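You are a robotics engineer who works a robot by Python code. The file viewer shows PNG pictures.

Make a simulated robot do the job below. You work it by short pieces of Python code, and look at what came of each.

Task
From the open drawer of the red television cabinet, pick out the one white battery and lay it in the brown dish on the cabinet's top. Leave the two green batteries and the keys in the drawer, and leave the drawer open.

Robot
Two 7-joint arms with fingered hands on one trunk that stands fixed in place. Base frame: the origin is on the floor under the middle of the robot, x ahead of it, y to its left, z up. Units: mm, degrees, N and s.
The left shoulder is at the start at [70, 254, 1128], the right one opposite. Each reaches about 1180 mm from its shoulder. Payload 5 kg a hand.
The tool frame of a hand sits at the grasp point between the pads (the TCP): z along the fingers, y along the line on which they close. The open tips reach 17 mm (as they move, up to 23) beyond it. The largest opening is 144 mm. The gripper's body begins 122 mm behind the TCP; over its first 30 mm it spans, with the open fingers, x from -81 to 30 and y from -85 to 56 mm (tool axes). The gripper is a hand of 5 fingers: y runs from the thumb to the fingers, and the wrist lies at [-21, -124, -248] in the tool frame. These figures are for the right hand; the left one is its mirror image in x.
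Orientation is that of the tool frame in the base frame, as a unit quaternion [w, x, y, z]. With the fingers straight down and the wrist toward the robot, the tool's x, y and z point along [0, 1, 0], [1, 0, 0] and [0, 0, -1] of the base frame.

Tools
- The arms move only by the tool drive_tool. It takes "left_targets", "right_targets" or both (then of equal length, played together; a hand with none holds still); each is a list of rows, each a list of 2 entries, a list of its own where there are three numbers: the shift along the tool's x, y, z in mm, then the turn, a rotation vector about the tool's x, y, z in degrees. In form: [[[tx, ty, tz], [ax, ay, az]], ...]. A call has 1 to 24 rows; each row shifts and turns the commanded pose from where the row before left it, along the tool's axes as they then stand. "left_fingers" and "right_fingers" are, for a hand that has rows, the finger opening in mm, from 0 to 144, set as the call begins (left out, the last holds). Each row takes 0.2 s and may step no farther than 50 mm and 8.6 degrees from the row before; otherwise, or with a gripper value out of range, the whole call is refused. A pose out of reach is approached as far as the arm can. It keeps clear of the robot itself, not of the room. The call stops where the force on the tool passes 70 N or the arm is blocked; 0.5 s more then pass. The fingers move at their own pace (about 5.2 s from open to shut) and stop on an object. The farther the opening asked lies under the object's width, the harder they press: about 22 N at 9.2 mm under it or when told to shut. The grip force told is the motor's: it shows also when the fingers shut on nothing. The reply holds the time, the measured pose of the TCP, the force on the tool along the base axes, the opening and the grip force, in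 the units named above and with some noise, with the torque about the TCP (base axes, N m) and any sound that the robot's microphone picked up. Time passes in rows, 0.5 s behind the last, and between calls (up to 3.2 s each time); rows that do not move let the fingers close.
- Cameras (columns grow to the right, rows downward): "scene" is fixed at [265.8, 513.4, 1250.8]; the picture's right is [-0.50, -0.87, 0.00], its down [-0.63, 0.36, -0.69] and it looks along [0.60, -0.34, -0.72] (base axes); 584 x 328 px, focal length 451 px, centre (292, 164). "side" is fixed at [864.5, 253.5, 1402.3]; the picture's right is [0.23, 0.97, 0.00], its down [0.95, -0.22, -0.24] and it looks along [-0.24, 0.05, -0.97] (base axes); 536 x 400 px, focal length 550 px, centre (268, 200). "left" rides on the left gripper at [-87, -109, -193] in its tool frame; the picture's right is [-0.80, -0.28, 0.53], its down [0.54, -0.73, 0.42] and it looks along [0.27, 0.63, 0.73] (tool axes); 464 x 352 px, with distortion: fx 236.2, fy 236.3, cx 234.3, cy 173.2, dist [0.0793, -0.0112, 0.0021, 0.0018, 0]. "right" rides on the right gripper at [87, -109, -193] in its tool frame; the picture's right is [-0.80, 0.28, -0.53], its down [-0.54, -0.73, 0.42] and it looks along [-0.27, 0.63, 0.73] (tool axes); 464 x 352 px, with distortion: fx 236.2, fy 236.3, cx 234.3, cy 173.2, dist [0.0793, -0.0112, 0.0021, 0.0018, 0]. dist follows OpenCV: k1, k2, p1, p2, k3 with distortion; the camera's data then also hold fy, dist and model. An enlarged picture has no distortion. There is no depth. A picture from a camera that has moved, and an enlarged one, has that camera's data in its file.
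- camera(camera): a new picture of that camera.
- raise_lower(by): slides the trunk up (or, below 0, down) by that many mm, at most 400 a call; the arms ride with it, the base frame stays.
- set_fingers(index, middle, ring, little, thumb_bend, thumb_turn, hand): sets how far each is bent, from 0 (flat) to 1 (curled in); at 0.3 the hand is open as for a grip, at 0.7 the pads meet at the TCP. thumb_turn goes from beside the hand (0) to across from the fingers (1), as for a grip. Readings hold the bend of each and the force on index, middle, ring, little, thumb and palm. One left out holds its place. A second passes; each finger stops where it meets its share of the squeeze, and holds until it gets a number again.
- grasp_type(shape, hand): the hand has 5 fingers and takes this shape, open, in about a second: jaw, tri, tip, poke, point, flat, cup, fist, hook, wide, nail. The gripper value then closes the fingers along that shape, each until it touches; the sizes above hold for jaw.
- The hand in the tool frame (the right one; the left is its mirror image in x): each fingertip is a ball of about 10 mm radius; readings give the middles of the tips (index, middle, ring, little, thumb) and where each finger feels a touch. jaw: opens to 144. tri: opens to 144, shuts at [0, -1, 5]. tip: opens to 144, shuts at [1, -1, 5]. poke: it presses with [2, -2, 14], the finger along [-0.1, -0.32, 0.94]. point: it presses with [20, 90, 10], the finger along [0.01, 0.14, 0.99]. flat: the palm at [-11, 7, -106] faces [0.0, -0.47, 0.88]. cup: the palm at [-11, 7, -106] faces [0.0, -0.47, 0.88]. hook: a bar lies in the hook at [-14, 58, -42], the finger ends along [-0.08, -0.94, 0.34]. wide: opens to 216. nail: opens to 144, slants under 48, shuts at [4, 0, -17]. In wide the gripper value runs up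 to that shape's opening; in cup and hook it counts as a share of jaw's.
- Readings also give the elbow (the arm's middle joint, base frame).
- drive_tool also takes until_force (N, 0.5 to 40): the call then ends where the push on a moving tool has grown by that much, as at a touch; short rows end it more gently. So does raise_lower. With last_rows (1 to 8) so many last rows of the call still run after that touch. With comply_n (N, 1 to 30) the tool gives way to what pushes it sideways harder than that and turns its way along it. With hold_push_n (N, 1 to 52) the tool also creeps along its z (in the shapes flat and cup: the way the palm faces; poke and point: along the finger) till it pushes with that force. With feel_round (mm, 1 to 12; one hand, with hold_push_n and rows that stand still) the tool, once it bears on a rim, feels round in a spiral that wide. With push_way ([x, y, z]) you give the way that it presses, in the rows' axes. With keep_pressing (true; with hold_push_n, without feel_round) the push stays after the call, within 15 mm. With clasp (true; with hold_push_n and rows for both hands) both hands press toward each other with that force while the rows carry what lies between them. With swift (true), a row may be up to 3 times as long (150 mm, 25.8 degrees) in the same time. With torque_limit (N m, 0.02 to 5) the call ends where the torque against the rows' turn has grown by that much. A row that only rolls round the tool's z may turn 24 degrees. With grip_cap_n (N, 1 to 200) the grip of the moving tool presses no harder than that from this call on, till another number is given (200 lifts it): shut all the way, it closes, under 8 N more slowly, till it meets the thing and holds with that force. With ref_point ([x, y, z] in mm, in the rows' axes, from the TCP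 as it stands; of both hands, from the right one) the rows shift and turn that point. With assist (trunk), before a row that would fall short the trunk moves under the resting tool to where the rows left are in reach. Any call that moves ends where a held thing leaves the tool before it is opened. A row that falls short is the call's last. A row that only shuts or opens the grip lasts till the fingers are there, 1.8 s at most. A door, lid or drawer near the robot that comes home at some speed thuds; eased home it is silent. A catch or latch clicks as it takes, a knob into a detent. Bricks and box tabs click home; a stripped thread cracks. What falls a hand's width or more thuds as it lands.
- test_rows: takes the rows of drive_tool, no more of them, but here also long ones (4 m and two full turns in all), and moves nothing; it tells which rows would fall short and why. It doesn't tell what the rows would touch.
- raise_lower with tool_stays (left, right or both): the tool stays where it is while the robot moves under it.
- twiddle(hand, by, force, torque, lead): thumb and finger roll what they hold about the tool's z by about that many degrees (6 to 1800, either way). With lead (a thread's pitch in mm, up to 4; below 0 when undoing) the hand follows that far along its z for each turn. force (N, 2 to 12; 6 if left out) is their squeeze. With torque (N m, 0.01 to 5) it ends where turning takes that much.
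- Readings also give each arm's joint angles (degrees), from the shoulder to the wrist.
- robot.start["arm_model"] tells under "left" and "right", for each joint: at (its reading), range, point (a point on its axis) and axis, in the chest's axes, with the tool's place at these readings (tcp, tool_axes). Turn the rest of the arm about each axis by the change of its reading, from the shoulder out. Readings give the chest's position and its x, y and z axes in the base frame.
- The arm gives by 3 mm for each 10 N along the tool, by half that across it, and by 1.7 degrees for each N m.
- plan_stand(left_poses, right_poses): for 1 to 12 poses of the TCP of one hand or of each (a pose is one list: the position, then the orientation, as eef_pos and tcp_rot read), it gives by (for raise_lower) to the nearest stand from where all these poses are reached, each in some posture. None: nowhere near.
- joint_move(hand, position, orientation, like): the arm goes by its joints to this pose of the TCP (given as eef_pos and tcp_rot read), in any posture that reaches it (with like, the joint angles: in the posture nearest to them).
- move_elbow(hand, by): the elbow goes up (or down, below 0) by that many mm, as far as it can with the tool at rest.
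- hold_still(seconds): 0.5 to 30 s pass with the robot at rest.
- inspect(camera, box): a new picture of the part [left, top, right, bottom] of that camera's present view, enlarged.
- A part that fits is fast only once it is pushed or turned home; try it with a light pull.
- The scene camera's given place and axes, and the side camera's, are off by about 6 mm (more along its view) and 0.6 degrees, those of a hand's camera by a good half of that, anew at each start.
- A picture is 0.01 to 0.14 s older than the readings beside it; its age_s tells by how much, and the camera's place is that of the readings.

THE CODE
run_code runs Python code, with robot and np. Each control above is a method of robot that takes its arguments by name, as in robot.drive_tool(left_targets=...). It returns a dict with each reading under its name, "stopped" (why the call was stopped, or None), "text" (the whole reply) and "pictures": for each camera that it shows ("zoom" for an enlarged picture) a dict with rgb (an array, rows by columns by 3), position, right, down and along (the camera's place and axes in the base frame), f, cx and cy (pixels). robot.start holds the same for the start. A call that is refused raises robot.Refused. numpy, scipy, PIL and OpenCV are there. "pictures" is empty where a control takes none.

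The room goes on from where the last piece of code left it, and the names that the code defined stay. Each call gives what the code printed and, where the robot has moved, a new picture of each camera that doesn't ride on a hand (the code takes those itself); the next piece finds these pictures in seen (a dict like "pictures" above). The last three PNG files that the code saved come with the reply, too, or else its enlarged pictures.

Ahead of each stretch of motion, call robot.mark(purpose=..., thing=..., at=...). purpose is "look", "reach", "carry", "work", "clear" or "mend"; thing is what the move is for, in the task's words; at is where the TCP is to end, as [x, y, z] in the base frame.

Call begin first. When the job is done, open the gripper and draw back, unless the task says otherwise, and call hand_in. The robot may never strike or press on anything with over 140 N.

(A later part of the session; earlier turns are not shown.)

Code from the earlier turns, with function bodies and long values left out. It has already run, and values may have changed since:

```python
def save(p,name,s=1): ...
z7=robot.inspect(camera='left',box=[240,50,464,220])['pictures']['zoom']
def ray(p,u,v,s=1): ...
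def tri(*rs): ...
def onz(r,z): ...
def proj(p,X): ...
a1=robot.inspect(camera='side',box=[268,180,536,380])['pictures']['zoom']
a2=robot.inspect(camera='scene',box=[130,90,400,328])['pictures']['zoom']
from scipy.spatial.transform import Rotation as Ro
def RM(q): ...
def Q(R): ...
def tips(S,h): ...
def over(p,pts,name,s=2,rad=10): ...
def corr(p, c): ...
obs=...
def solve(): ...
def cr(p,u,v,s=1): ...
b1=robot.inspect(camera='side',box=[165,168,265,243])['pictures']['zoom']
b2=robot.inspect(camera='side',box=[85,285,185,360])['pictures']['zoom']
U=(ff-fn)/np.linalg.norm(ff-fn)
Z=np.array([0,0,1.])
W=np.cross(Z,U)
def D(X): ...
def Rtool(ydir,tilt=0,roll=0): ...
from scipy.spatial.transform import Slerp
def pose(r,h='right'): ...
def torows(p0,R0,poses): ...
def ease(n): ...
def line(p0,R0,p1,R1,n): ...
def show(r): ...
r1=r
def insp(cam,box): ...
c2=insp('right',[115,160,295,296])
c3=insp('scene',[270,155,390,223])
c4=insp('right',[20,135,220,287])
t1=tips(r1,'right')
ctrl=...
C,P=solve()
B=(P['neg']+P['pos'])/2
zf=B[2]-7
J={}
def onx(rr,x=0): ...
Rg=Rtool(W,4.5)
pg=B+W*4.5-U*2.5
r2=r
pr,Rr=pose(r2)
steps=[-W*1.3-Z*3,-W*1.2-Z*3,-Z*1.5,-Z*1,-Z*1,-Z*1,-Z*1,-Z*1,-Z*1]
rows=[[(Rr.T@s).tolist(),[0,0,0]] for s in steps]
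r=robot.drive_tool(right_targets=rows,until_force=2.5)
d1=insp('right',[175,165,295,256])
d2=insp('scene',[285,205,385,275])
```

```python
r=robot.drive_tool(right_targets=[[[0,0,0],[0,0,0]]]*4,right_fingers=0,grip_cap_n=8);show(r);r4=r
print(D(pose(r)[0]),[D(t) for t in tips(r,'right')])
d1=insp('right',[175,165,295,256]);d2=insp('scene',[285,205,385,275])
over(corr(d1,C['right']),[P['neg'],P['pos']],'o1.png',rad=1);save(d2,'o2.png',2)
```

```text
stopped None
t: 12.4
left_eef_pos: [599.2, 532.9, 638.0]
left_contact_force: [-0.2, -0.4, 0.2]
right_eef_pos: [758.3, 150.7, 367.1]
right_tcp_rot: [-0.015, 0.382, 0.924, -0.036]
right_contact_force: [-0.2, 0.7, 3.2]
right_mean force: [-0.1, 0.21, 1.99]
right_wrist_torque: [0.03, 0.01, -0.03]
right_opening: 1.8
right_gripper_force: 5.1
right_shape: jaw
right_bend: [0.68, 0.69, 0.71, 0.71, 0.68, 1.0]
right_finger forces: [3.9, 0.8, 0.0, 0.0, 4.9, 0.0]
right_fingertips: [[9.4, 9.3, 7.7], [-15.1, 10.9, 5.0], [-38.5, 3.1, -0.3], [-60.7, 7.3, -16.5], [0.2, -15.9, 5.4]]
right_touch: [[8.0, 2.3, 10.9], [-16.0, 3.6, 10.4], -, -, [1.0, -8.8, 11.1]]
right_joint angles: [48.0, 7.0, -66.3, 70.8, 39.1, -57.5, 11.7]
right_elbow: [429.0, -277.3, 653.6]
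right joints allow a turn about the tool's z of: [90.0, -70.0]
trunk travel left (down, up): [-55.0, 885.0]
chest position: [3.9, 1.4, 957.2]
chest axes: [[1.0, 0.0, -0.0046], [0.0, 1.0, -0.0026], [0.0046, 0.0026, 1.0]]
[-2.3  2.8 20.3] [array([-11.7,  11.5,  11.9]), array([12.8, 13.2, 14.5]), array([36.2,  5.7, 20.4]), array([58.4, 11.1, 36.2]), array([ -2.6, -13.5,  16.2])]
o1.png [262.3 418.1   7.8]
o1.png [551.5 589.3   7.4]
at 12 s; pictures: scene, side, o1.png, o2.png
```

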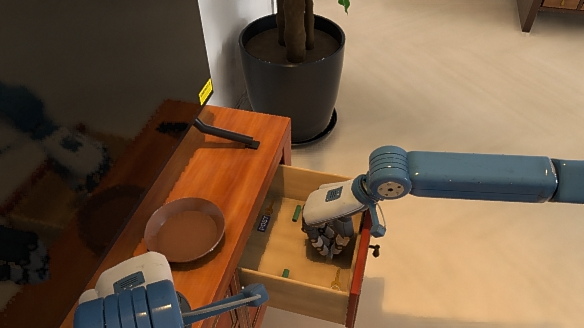

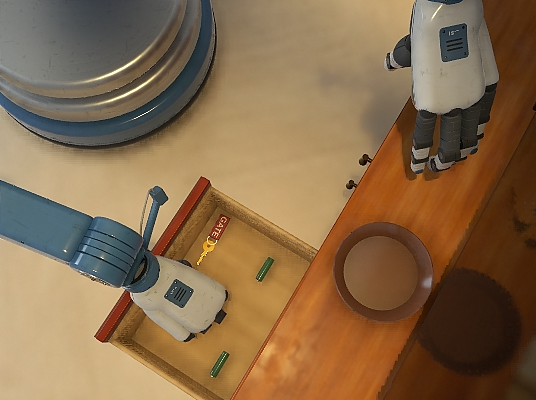

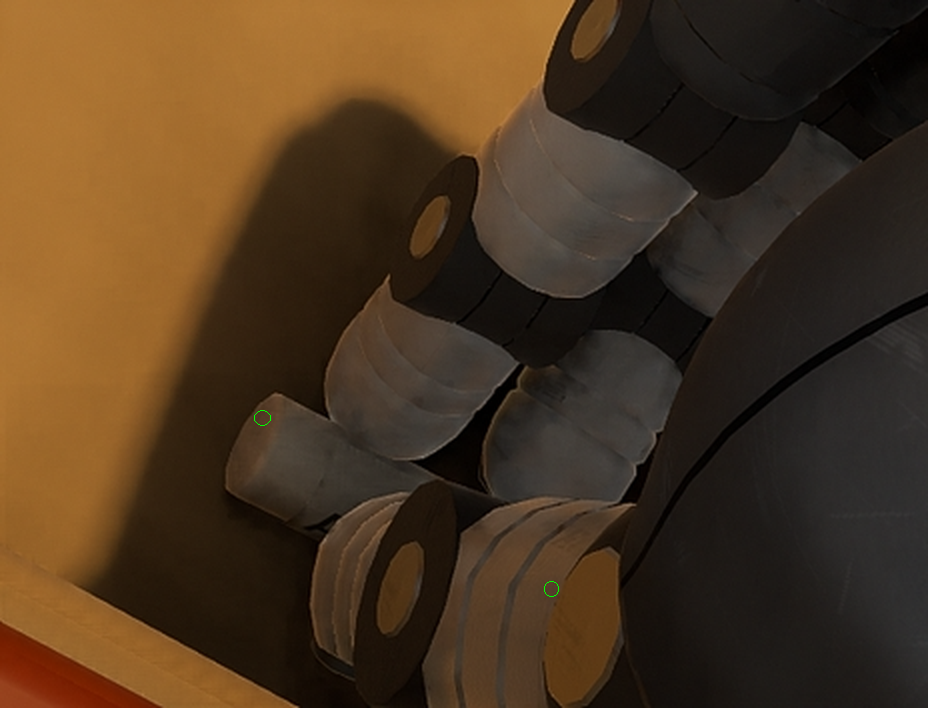

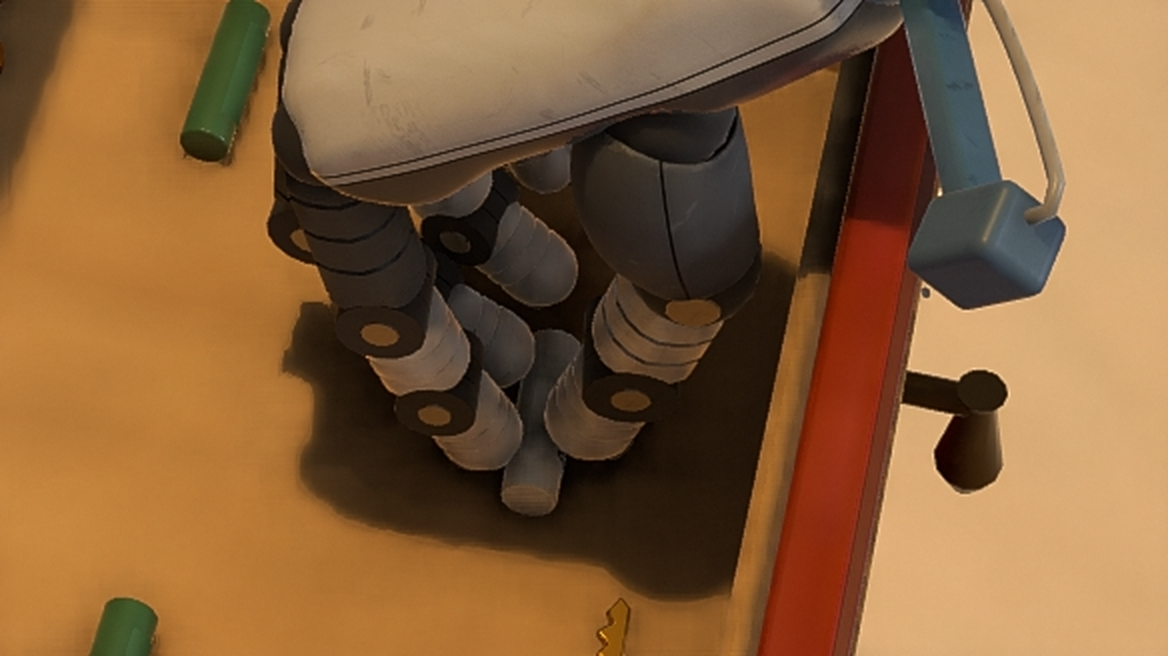

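```python
pr,Rr=pose(r4)
pt=pr+W*0.6-Z*1.6; Rt=Rtool(W,0.5)
robot.mark(purpose='reach',thing='white battery',at=[pt[0],pt[1],364])
poses=[(pr,Rr)]+line(pr,Rr,pt,Rt,4)
r=robot.drive_tool(right_targets=torows(pr,Rr,poses),right_fingers=22);show(r)
print(D(pose(r)[0]),[D(t) for t in tips(r,'right')])
if max(r['right_finger forces'])<1.0:
    r=robot.drive_tool(right_targets=[[[0,0,0.6],[0,0,0]]]*7,until_force=3);show(r)
r5=r
print(D(pose(r)[0]),[D(t) for t in tips(r,'right')])
d1=insp('right',[175,165,295,256]);d2=insp('scene',[285,205,385,275])
over(corr(d1,C['right']),[P['neg'],P['pos']],'o1.png',rad=1);save(d2,'o2.png',2)
```

```text
stopped None
t: 15.0
left_eef_pos: [599.3, 532.9, 637.8]
left_contact_force: [0.0, -0.8, -0.2]
right_eef_pos: [758.1, 152.5, 365.4]
right_tcp_rot: [-0.002, 0.381, 0.925, -0.007]
right_contact_force: [1.6, 2.1, 0.8]
right_wrist_torque: [-0.21, 0.13, -0.04]
right_opening: 23.5
right_gripper_force: 0.0
right_shape: jaw
right_bend: [0.64, 0.64, 0.64, 0.64, 0.63, 1.0]
right_finger forces: [0.0, 0.1, 0.0, 0.0, 1.8, 0.0]
right_fingertips: [[7.5, 20.9, 5.9], [-16.8, 21.3, 5.6], [-39.5, 22.3, 0.4], [-59.7, 24.7, -16.4], [-0.1, -21.5, 4.3]]
right_touch: [-, -, -, -, [2.7, -65.3, -71.5]]
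right_joint angles: [46.3, 8.5, -65.8, 73.2, 37.1, -54.1, 12.5]
right_elbow: [417.3, -293.0, 644.3]
right joints allow a turn about the tool's z of: [90.0, -70.0]
trunk travel left (down, up): [-55.0, 885.0]
chest position: [4.2, 1.4, 957.1]
chest axes: [[1.0, 0.0001, -0.0049], [-0.0001, 1.0, -0.0026], [0.0049, 0.0026, 1.0]]
[-3.7  3.9 18.6] [array([-11.2,  24.8,  12.4]), array([13.1, 25.1, 12.7]), array([35.8, 26.2, 18. ]), array([56. , 28.8, 34.8]), array([ -3.7, -17.6,  14.6])]
[-3.7  3.9 18.6] [array([-11.2,  24.8,  12.4]), array([13.1, 25.1, 12.7]), array([35.8, 26.2, 18. ]), array([56. , 28.8, 34.8]), array([ -3.7, -17.6,  14.6])]
o1.png [278.3 430.8   7.9]
o1.png [569.4 603.3   7.5]
at 15 s; pictures: scene, side, o1.png, o2.png
```

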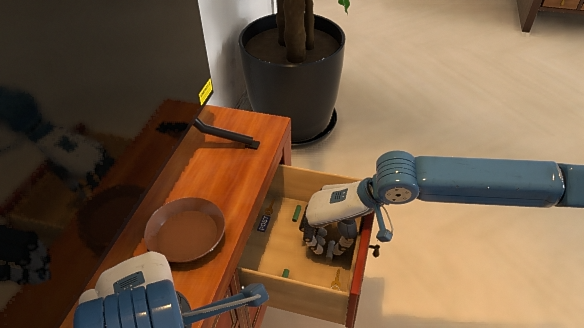

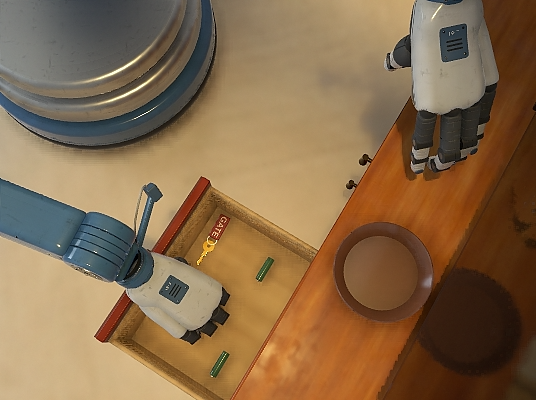

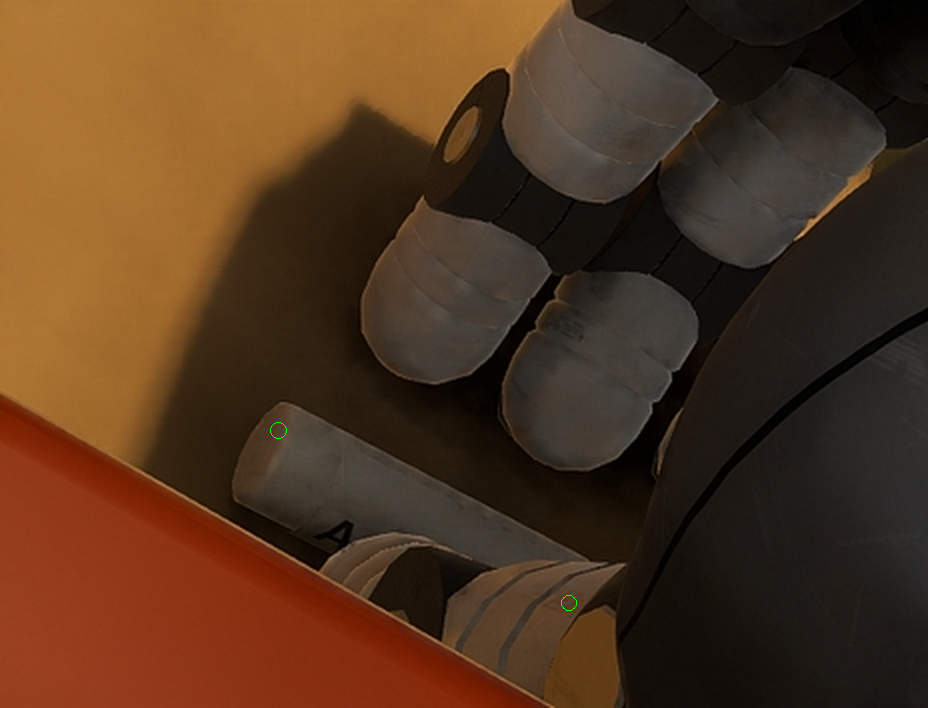

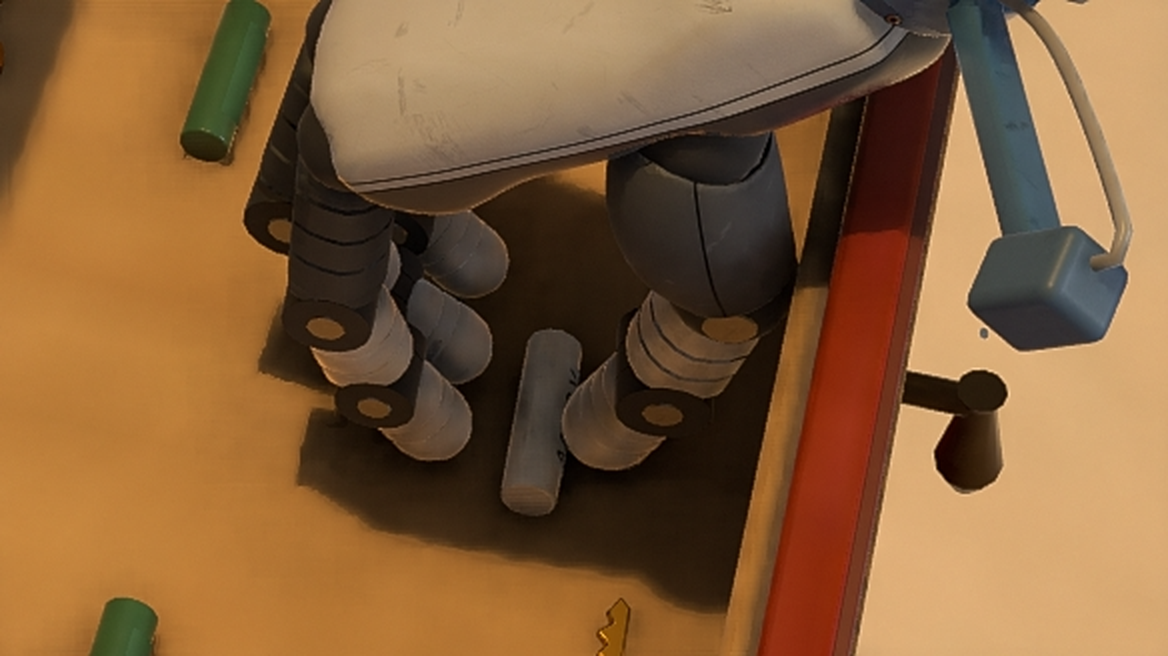

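```python
r=robot.drive_tool(right_targets=[[[0,0.6,1.0],[0,0,0]]]+[[[0,0,0.5],[0,0,0]]]*4,until_force=3);show(r)
print(D(pose(r)[0]),[D(t) for t in tips(r,'right')])
r=robot.drive_tool(right_targets=[[[0,0,0],[0,0,0]]]*3,right_fingers=0,grip_cap_n=6);show(r)
r6=r
print(D(pose(r)[0]),[D(t) for t in tips(r,'right')])
d1=insp('right',[175,165,295,256]);d2=insp('scene',[285,205,385,275])
over(corr(d1,C['right']),[P['neg'],P['pos']],'o1.png',rad=1);save(d2,'o2.png',2)
```

```text
stopped stopped in row 5 (right hand): the force on the tool changed by as much as was asked; the commanded pose now lies on the row's line, as far along as the tool got
t: 16.6
left_eef_pos: [599.3, 533.0, 637.9]
left_contact_force: [-0.8, 0.3, 0.5]
right_eef_pos: [758.5, 153.3, 364.3]
right_tcp_rot: [-0.003, 0.381, 0.925, -0.006]
right_contact_force: [-0.2, 0.3, -0.9]
right_wrist_torque: [-0.02, 0.04, 0.01]
right_opening: 23.1
right_gripper_force: 0.1
right_shape: jaw
right_bend: [0.64, 0.64, 0.64, 0.64, 0.63, 1.0]
right_finger forces: [0.1, 0.0, 0.0, 0.0, 0.2, 0.0]
right_fingertips: [[8.3, 20.8, 5.5], [-16.8, 21.3, 5.6], [-39.5, 22.3, 0.4], [-59.7, 24.7, -16.4], [-0.1, -21.5, 4.3]]
right_joint angles: [46.2, 8.5, -65.7, 73.1, 37.1, -53.8, 12.3]
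right_elbow: [417.3, -293.0, 644.3]
right joints allow a turn about the tool's z of: [90.0, -70.0]
trunk travel left (down, up): [-55.0, 885.0]
chest position: [4.2, 1.4, 957.1]
chest axes: [[1.0, 0.0001, -0.0048], [-0.0001, 1.0, -0.0026], [0.0048, 0.0026, 1.0]]
stopped in row 5 (right hand): the force on the tool changed by as much as was asked; the commanded pose now lies on the row's line, as far along as the tool got
[-4.   4.8 17.5] [array([-12.3,  25.5,  11.7]), array([12.8, 26. , 11.6]), array([35.5, 27. , 16.8]), array([55.7, 29.6, 33.5]), array([ -4. , -16.8,  13.5])]
stopped None
t: 18.2
left_eef_pos: [599.2, 532.9, 637.9]
left_contact_force: [-0.3, 0.1, 0.0]
right_eef_pos: [757.4, 151.4, 365.3]
right_tcp_rot: [-0.001, 0.381, 0.925, -0.005]
right_contact_force: [0.8, 1.2, 1.9]
right_mean force: [0.12, -0.09, 0.77]
right_wrist_torque: [0.01, -0.02, -0.05]
right_opening: 6.9
right_gripper_force: 5.1
right_shape: jaw
right_bend: [0.68, 0.68, 0.7, 0.7, 0.68, 1.0]
right_finger forces: [3.1, 1.9, 0.0, 0.1, 4.8, 0.0]
right_fingertips: [[8.9, 14.3, 6.5], [-16.1, 14.2, 6.1], [-38.9, 9.1, 0.8], [-61.3, 11.8, -17.6], [0.0, -14.0, 3.9]]
right_touch: [[8.1, 7.3, 11.1], [-16.0, 7.2, 9.8], -, -, [-0.4, -5.6, 8.3]]
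right_joint angles: [46.2, 8.5, -65.7, 73.2, 37.0, -53.8, 12.4]
right_elbow: [417.3, -293.0, 644.3]
right joints allow a turn about the tool's z of: [90.0, -70.0]
trunk travel left (down, up): [-55.0, 885.0]
chest position: [4.0, 1.3, 957.1]
chest axes: [[1.0, 0.0, -0.0047], [0.0, 1.0, -0.0025], [0.0047, 0.0025, 1.0]]
[-3.5  2.7 18.5] [array([-12.3,  16.9,  11.9]), array([12.7, 16.8, 12.3]), array([35.5, 11.7, 17.7]), array([57.8, 14.5, 36.1]), array([ -3.5, -11.4,  14.8])]
o1.png [272.3 427.2   7.9]
o1.png [563.7 599.8   7.5]
at 18 s; pictures: scene, side, o1.png, o2.png
```

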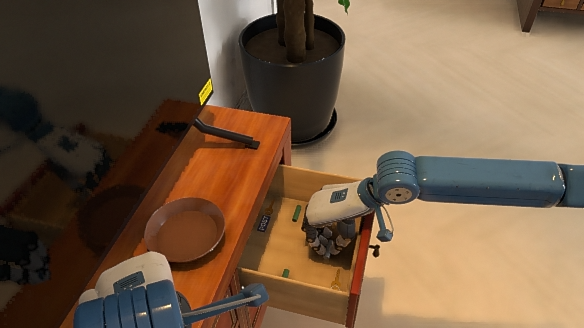

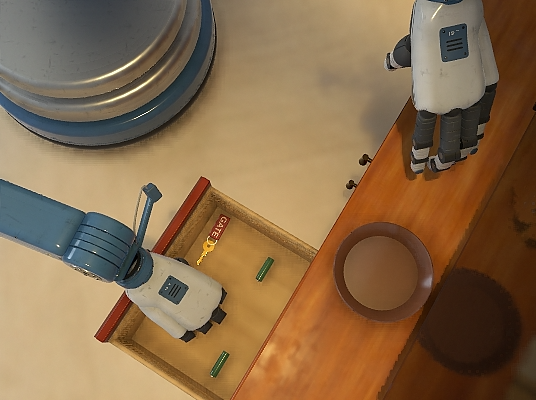

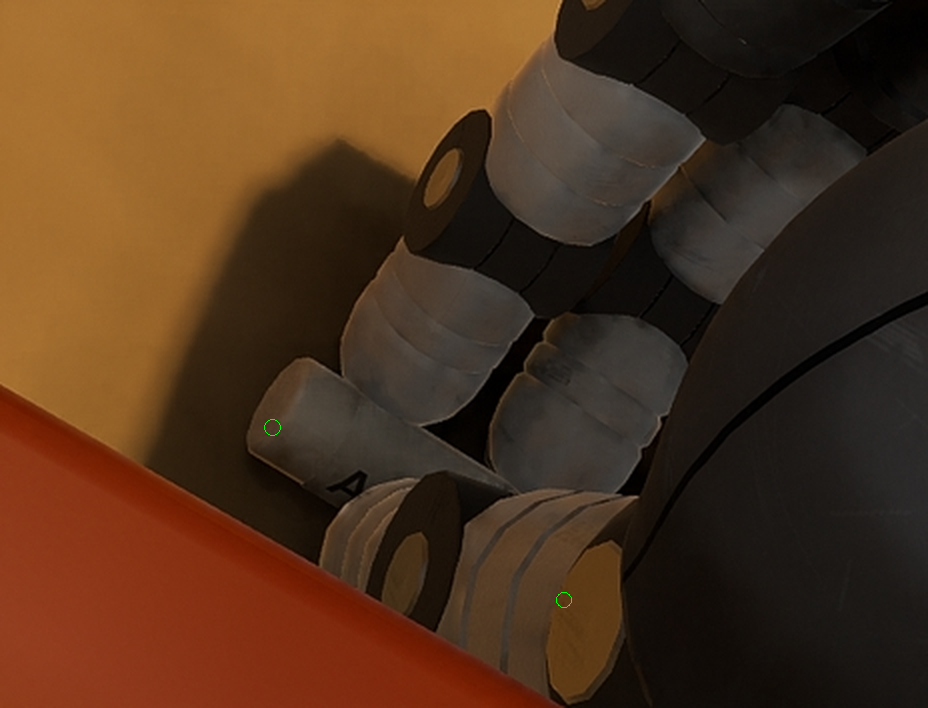

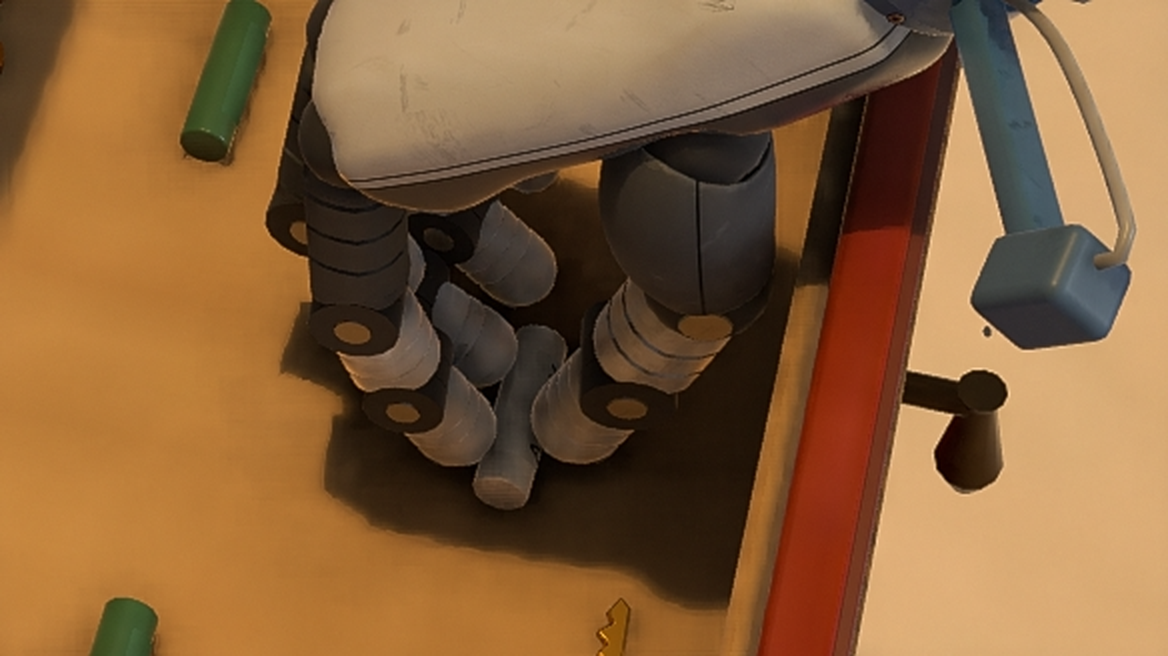

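```python
dish=tri(cr(a1,451,372,2),cr(z7,283,436,2),cr(a2,370,400,2))[0];print(dish,D(dish))
robot.mark(purpose='carry',thing='white battery',at=(dish+[0,0,20]).tolist())
r=robot.drive_tool(right_targets=[[[0,0.3,-2],[0,0,0]],[[0,1,-5],[0,0,0]],[[0,2,-8],[0,0,0]],[[0,2.5,-8],[0,0,0]],[[0,2,-5],[0,0,0]]]);show(r)
r7=r
e0=d1
e1=insp('right',[175,165,295,256]);d2=insp('scene',[285,205,385,275])
save(e1,'o1.png',2);save(d2,'o2.png',2)
e3=insp('scene',[130,180,250,280]);save(e3,'o3.png',2)
```

```text
[811.1 444.8 553.7] [-171.5  249.   206.9]
stopped stopped in row 5 (right hand): the held thing left the tool; the commanded pose is now the measured one
t: 19.4
left_eef_pos: [599.2, 532.9, 637.9]
left_contact_force: [0.5, 1.8, 0.0]
right_eef_pos: [763.7, 157.0, 388.6]
right_tcp_rot: [-0.002, 0.381, 0.924, -0.004]
right_contact_force: [-0.1, 0.1, -0.1]
right_wrist_torque: [-0.03, -0.01, -0.03]
right_opening: 0.1
right_gripper_force: 0.1
right_shape: jaw
right_bend: [0.7, 0.7, 0.71, 0.71, 0.7, 1.0]
right_finger forces: [0.1, 0.0, 0.0, 0.0, 0.1, 0.0]
right_fingertips: [[8.7, 10.4, 6.5], [-16.3, 10.5, 5.9], [-39.1, 7.4, -0.1], [-61.0, 10.2, -17.4], [0.0, -10.1, 4.3]]
right_joint angles: [47.4, 8.2, -65.1, 74.3, 37.5, -55.9, 12.7]
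right_elbow: [424.2, -288.9, 655.1]
right joints allow a turn about the tool's z of: [90.0, -70.0]
trunk travel left (down, up): [-55.0, 885.0]
chest position: [4.1, 1.4, 957.1]
chest axes: [[1.0, 0.0, -0.0048], [0.0, 1.0, -0.0026], [0.0048, 0.0026, 1.0]]
stopped in row 5 (right hand): the held thing left the tool; the commanded pose is now the measured one
at 19 s; pictures: scene, side, o1.png, o2.png, o3.png
```

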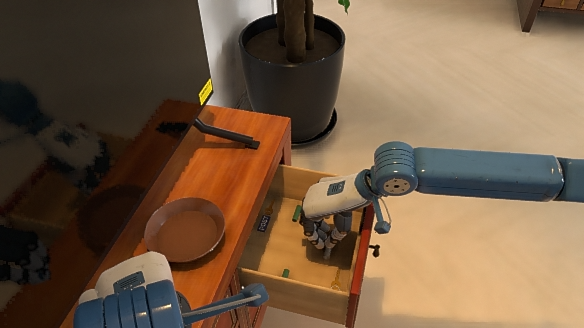

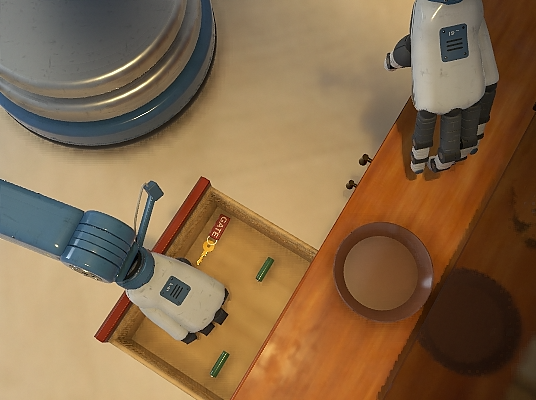

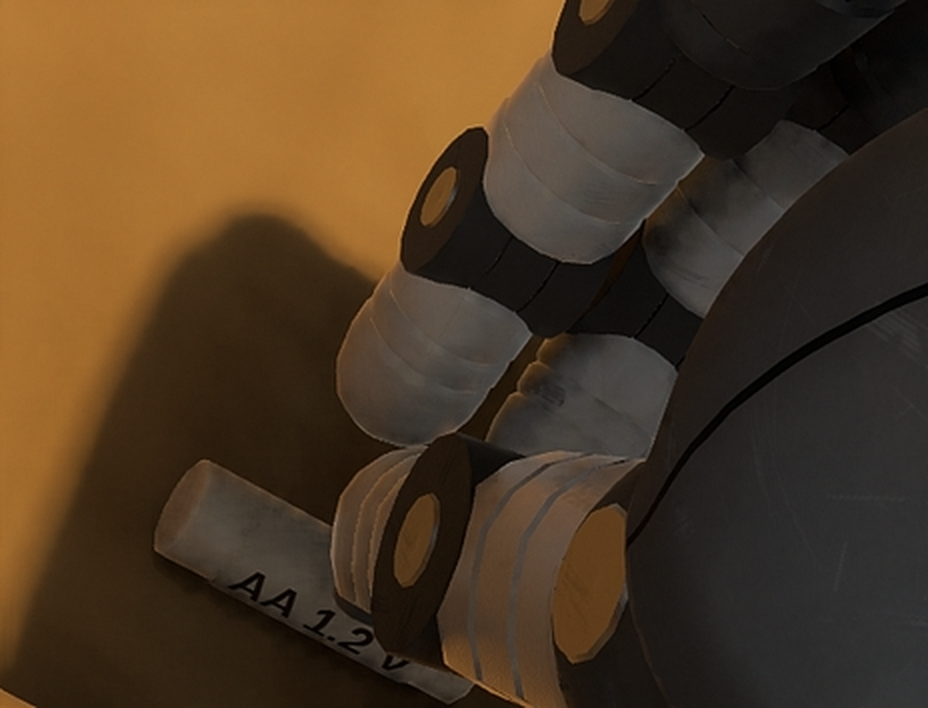

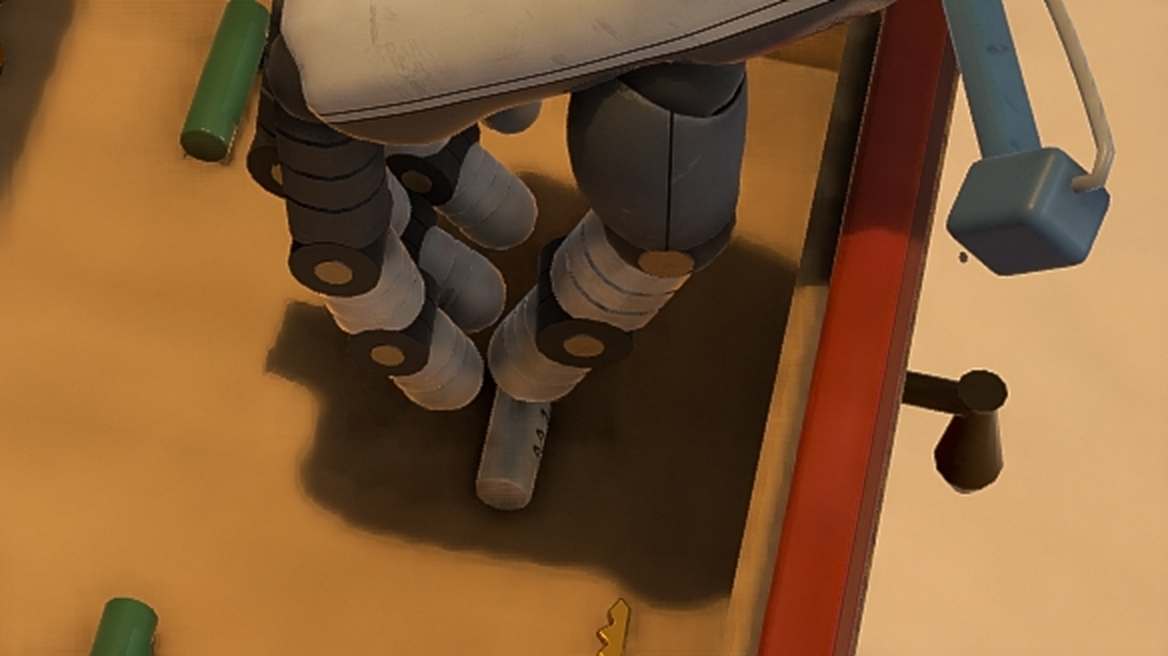

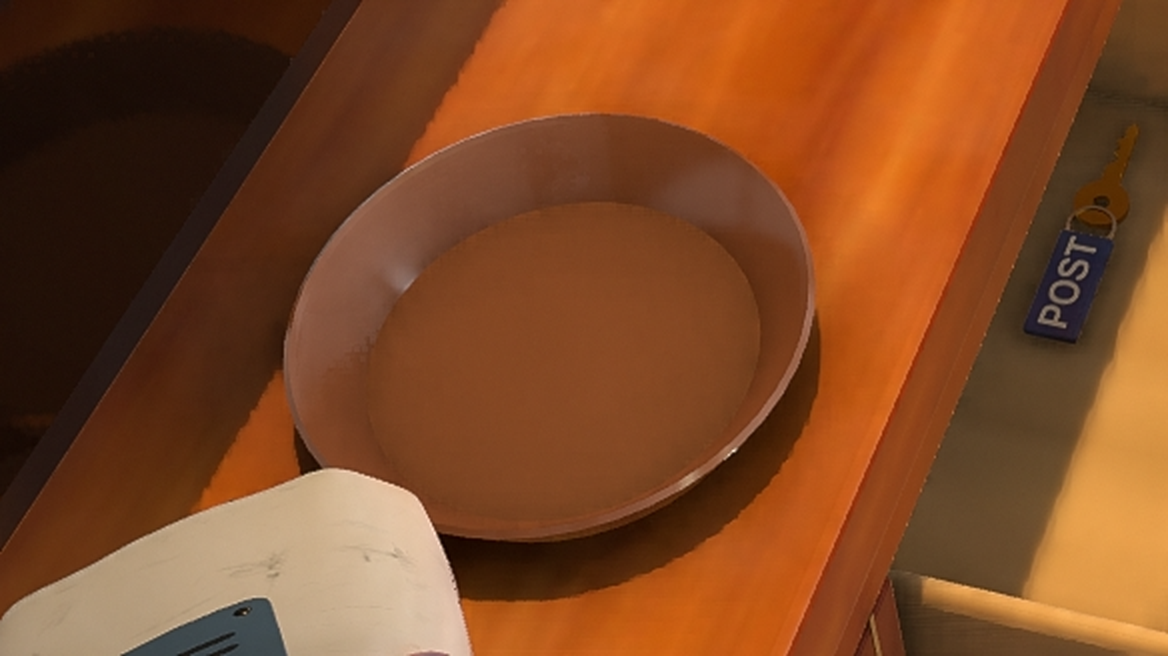

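```python
pr,Rr=pose(r7)
def X(u,w,h): return np.array([B[0],B[1],zf])+U*u+W*w+Z*h
pt=X(0,43,55);Rt=Rtool(W,0)
robot.mark(purpose='mend',thing='white battery',at=pt.tolist())
r=robot.drive_tool(right_targets=torows(pr,Rr,line(pr,Rr,pt,Rt,4)),right_fingers=44)
print(r['stopped'],D(pose(r)[0]))
r=robot.grasp_type(shape='nail',hand='right');show(r);r8=r
d2=insp('scene',[260,185,390,275]);save(d2,'o2.png',2)
```

```text
None [-0.8 43.9 55.3]
stopped None
t: 21.5
left_eef_pos: [599.2, 532.9, 637.9]
left_contact_force: [0.1, 0.0, 0.3]
right_eef_pos: [788.2, 178.7, 402.1]
right_tcp_rot: [0.0, 0.38, 0.925, 0.001]
right_contact_force: [-0.1, -1.2, -0.2]
right_wrist_torque: [0.01, 0.0, -0.02]
right_opening: 137.3
right_gripper_force: 0.1
right_shape: nail
right_bend: [0.3, 0.92, 0.93, 0.93, 0.33, 0.98]
right_finger forces: [0.0, 0.0, 0.0, 0.0, 0.0, 0.1]
right_fingertips: [[0.9, 81.3, 3.8], [-13.7, -5.8, -64.5], [-35.9, -10.3, -73.7], [-52.0, -12.1, -80.2], [-0.1, -81.7, 2.5]]
right_joint angles: [49.7, 4.9, -64.4, 69.0, 38.8, -54.8, 10.7]
right_elbow: [435.7, -261.9, 665.9]
trunk travel left (down, up): [-55.0, 885.0]
chest position: [4.2, 1.4, 957.2]
chest axes: [[1.0, 0.0, -0.0049], [0.0, 1.0, -0.0027], [0.0049, 0.0027, 1.0]]
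at 22 s; pictures: scene, side, o2.png
```

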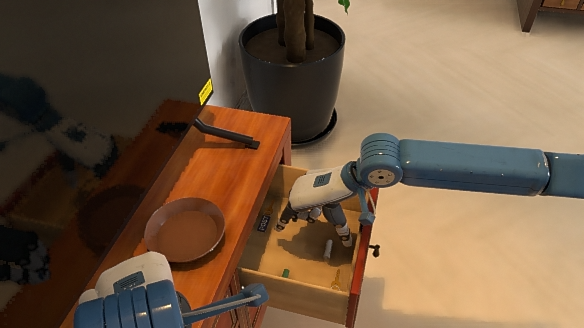

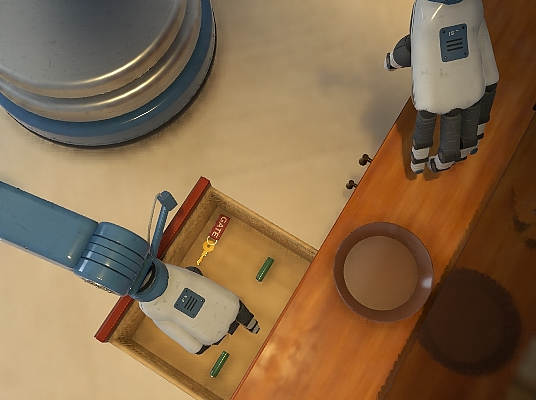

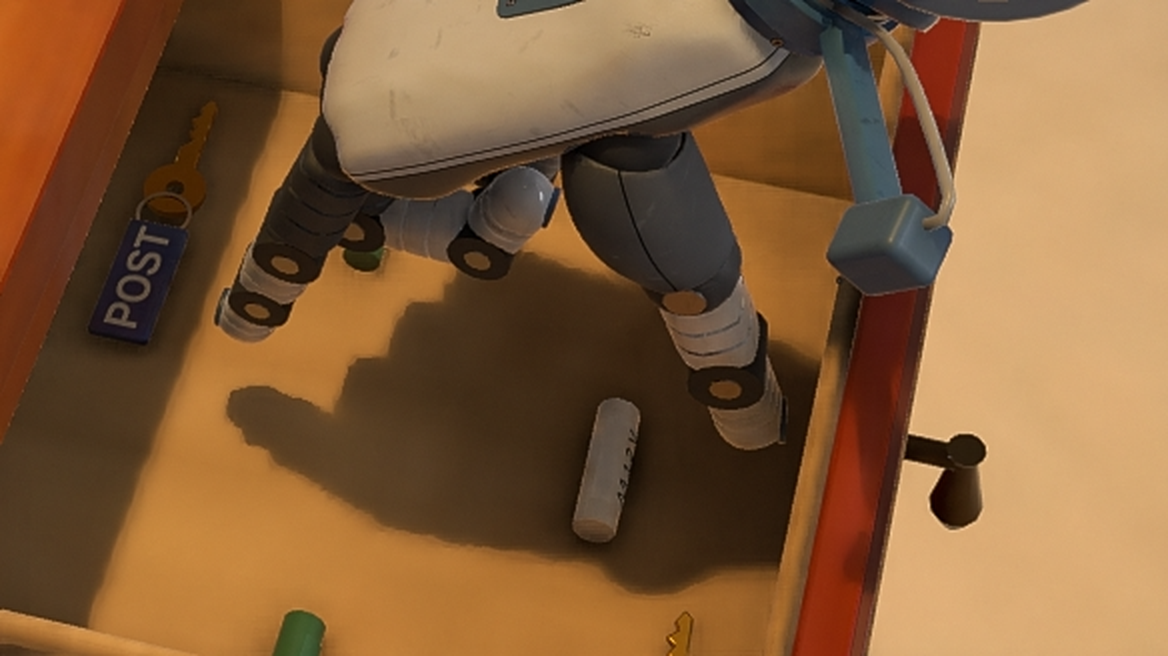

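```python
e1=insp('right',[150,200,270,291]);save(e1,'o3.png',2)
Bn=onz(cr(d2,594,531,2),B[2]);Bp=onz(cr(d2,620,410,2),B[2]);print(D(Bn),D(Bp))
pr,Rr=pose(r8)
pt=X(2,24,42);Rt=Rtool(W,0)
r=robot.drive_tool(right_targets=torows(pr,Rr,line(pr,Rr,pt,Rt,15)),right_fingers=44);show(r);r9=r
print(D(pose(r)[0]),[D(t) for t in tips(r,'right')])
f1=insp('right',[160,165,310,279]);f2=insp('scene',[285,205,385,275])
save(f1,'o1.png',2);save(f2,'o2.png',2)
```

```text
[-23.7   2.1   7. ] [24.2  3.7  7. ]
stopped None
t: 27.0
left_eef_pos: [599.2, 532.9, 637.9]
left_contact_force: [0.8, 0.7, -0.1]
right_eef_pos: [775.7, 162.7, 389.9]
right_tcp_rot: [0.0, 0.38, 0.925, 0.001]
right_contact_force: [-0.2, 1.2, 0.2]
right_wrist_torque: [-0.01, 0.0, -0.02]
right_opening: 43.0
right_gripper_force: 0.0
right_shape: nail
right_bend: [0.68, 0.93, 0.95, 0.96, 0.48, 1.0]
right_finger forces: [0.0, 0.0, 0.0, 0.0, 0.0, 0.0]
right_fingertips: [[1.7, 32.4, -15.7], [-12.8, -4.7, -67.5], [-34.9, -9.3, -77.6], [-50.6, -12.7, -87.4], [1.6, -33.3, -17.5]]
right_joint angles: [47.9, 7.0, -64.5, 71.6, 38.1, -54.5, 11.1]
right_elbow: [427.1, -277.8, 654.7]
right joints allow a turn about the tool's z of: [90.0, -70.0]
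trunk travel left (down, up): [-55.0, 885.0]
chest position: [4.2, 1.3, 957.1]
chest axes: [[1.0, 0.0, -0.0049], [0.0, 1.0, -0.0026], [0.0049, 0.0026, 1.0]]
[ 1.6 23.6 43.1] [array([-0.1, 55.9, 58.9]), array([ 14.5,  18.7, 110.6]), array([ 36.6,  14.1, 120.7]), array([ 52.3,  10.7, 130.5]), array([ 0. , -9.8, 60.6])]
at 27 s; pictures: scene, side, o3.png, o1.png, o2.png
```

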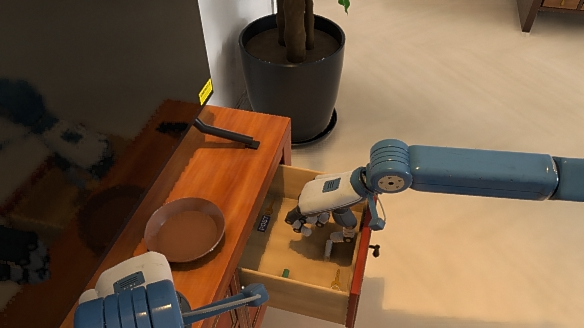

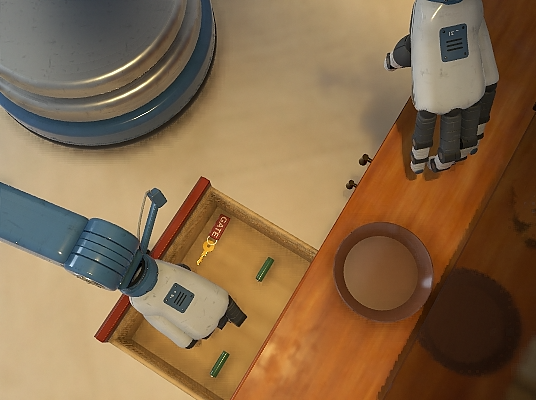

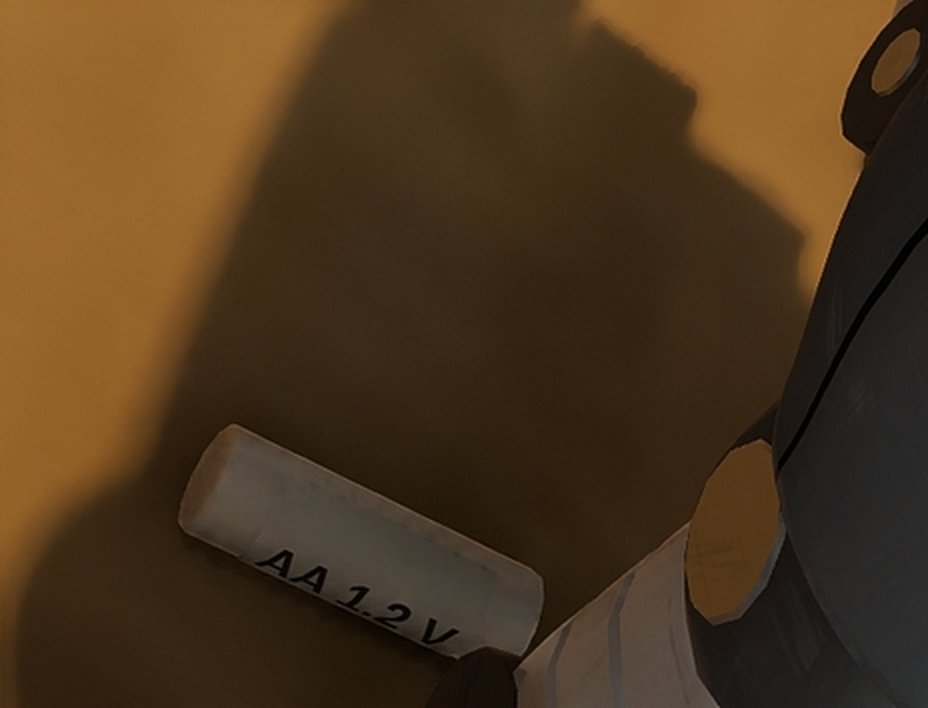

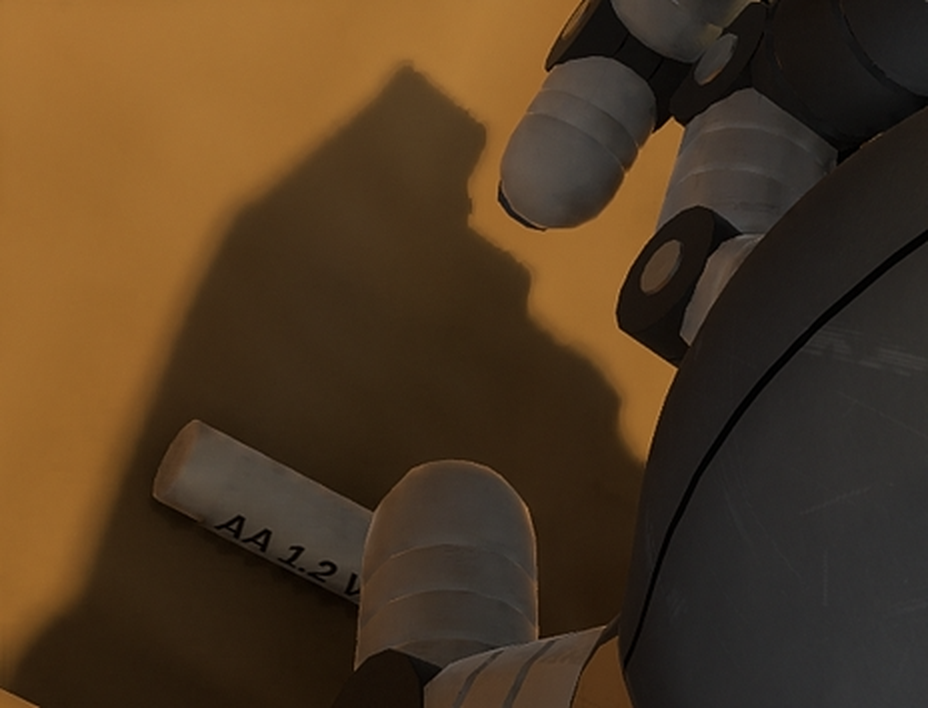

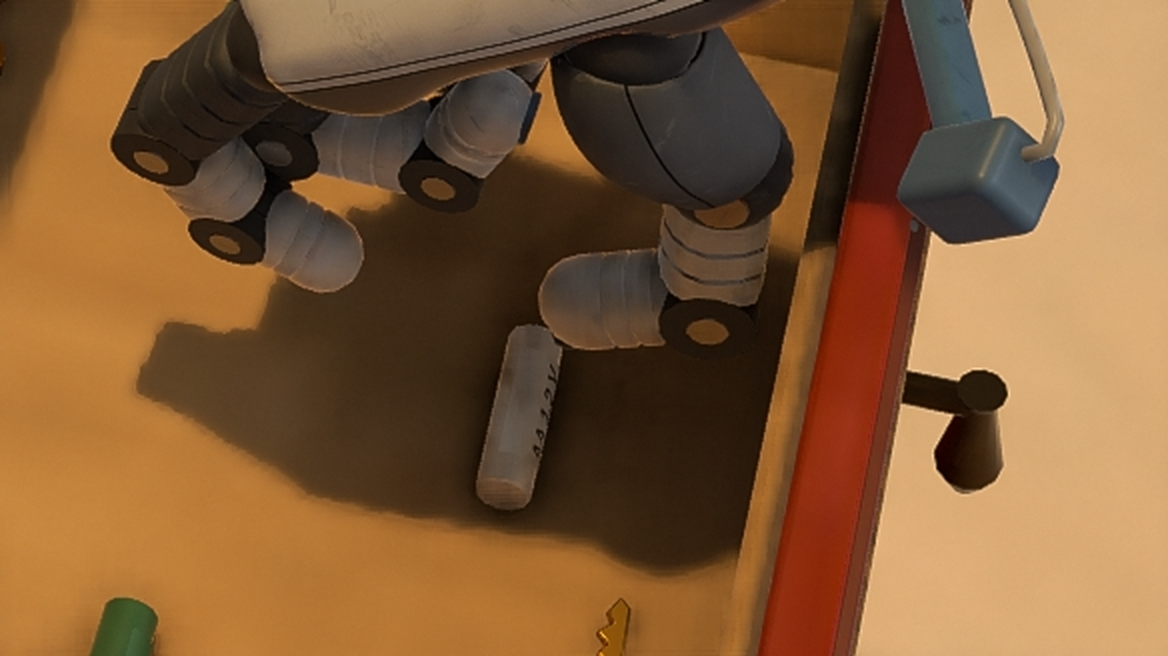

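```python
pr,Rr=pose(r9)
for n,uv,x in[('IP',(707,331),13),('MCP',(722,213),16),('knuckle',(793,165),1),('IPout',(757,325),10),('tip in',(539,297),1.6),('idx in',(363,252),1.7),('iDIP',(223,243),14),('iPIP',(150,161),14)]:
    y=onx(cr(f2,*uv,2),x);print(n,y,D(pr+Rr@y))
for uv in [(815,165),(798,270),(765,440)]: print('wall',D(onz(cr(f2,*uv,2),zf+115)))
print(D(onz(cr(f2,503,493,2),B[2])),D(onz(cr(f2,536,340,2),B[2])),D(onz(cr(f1,177,462,2),B[2])),D(onz(cr(e1,210,480,2),B[2])),D(onz(cr(e1,515,630,2),B[2])))
over(corr(f2,C['scene']),tips(r9,'right'),'o2.png')
```

```text
IP [ 13.  -65.2 -32.9] [-11.4 -41.7  75.9]
MCP [ 16.  -65.3 -83.2] [-14.3 -41.9 126.2]
knuckle [  1.  -78.8 -86.7] [  0.7 -55.4 129.6]
IPout [ 10.  -76.5 -35.4] [ -8.4 -53.   78.3]
tip in [  1.6 -23.  -16.2] [ 0.   0.5 59.3]
idx in [  1.7  21.2 -19.3] [-0.1 44.7 62.4]
iDIP [ 14.   53.5 -27.9] [-12.4  77.   71.1]
iPIP [ 14.   71.5 -54.4] [-12.4  95.   97.7]
wall [ 13.4 -59.8 115. ]
wall [-17.4 -60.9 115. ]
wall [-64.8 -61.4 115. ]
[-23.    2.3   7. ] [24.1  3.8  7. ] [-23.4   1.1   7. ] [-22.9   3.2   7. ] [24.4  4.1  7. ]
o2.png [318.6 251.   40.5]
o2.png [487.  105.7  41.9]
o2.png [527.1  13.   41.6]
o2.png [556.4 -59.   41.5]
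o2.png [580.8 302.6  41.1]
at 27 s; pictures: o2.png
```

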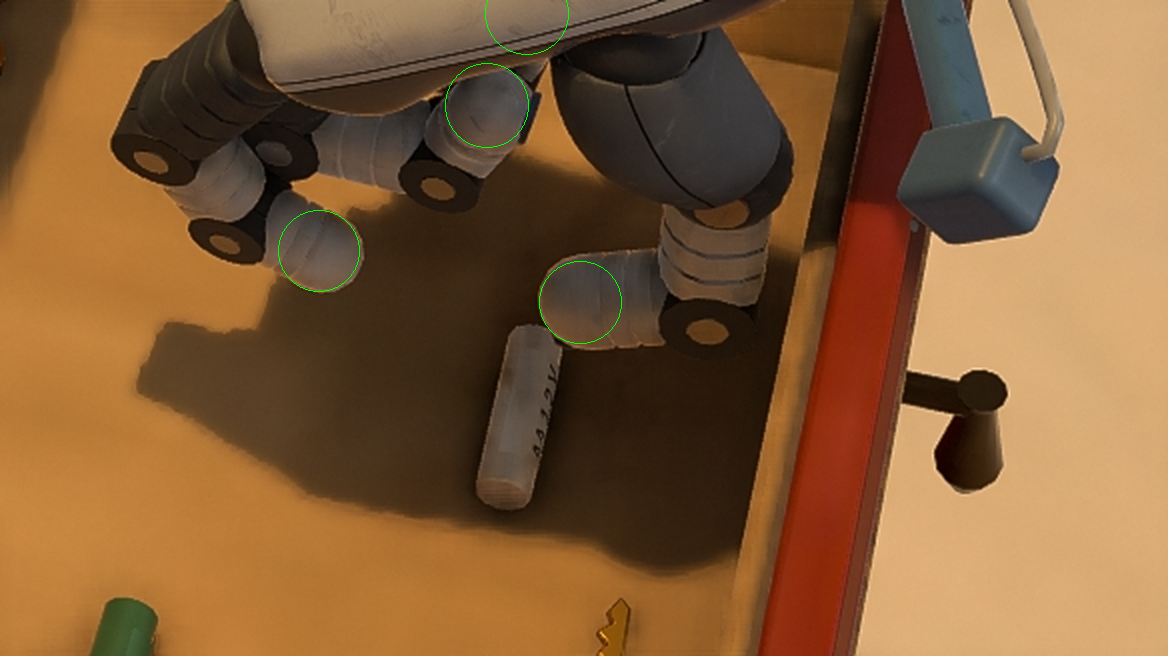

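```python
pr,Rr=pose(r9)
Rt=Rtool(W,2.5)
sl=Slerp([0,1],Ro.from_matrix([Rr,Rt]))
d0=D(pr);poses=[]
for s in ease(8):
    a=min(1,s*1.8)
    poses.append((X(d0[0]+(3.5-d0[0])*a,d0[1]+(18.3-d0[1])*a,d0[2]+(3.5-d0[2])*s),sl(a).as_matrix()))
robot.mark(purpose='reach',thing='white battery',at=X(3.5,21,-2).tolist())
r=robot.drive_tool(right_targets=torows(pr,Rr,poses),until_force=5);show(r);r10=r
print(D(pose(r)[0]),[D(t) for t in tips(r,'right')])
f1=insp('right',[160,150,310,264]);f2=insp('scene',[285,205,385,275])
save(f1,'o1.png',2);save(f2,'o2.png',2)
```

```text
stopped None
t: 29.3
left_eef_pos: [599.2, 532.9, 637.9]
left_contact_force: [0.1, 0.3, 0.6]
right_eef_pos: [774.1, 157.1, 349.7]
right_tcp_rot: [-0.009, 0.381, 0.924, -0.023]
right_contact_force: [0.2, 0.0, -0.2]
right_wrist_torque: [-0.04, 0.0, 0.03]
right_opening: 43.0
right_gripper_force: 0.1
right_shape: nail
right_bend: [0.68, 0.93, 0.95, 0.96, 0.48, 1.0]
right_finger forces: [0.0, 0.0, 0.1, 0.0, 0.0, 0.0]
right_fingertips: [[1.7, 32.4, -15.7], [-12.8, -4.7, -67.5], [-34.9, -9.3, -77.6], [-50.6, -12.7, -87.4], [1.6, -33.3, -17.5]]
right_joint angles: [47.3, 5.3, -65.3, 66.4, 38.7, -53.4, 8.9]
right_elbow: [425.6, -263.9, 650.8]
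right joints allow a turn about the tool's z of: [80.0, -60.0]
trunk travel left (down, up): [-55.0, 885.0]
chest position: [4.2, 1.4, 957.1]
chest axes: [[1.0, 0.0, -0.0049], [0.0, 1.0, -0.0026], [0.0049, 0.0026, 1.0]]
[ 4.4 18.5  2.9] [array([ 2.8, 51.6, 17. ]), array([17.1, 17.1, 70.6]), array([39.2, 12.9, 80.9]), array([54.9, 10. , 90.9]), array([  2.7, -13.9,  22. ])]
at 29 s; pictures: scene, side, o1.png, o2.png
```

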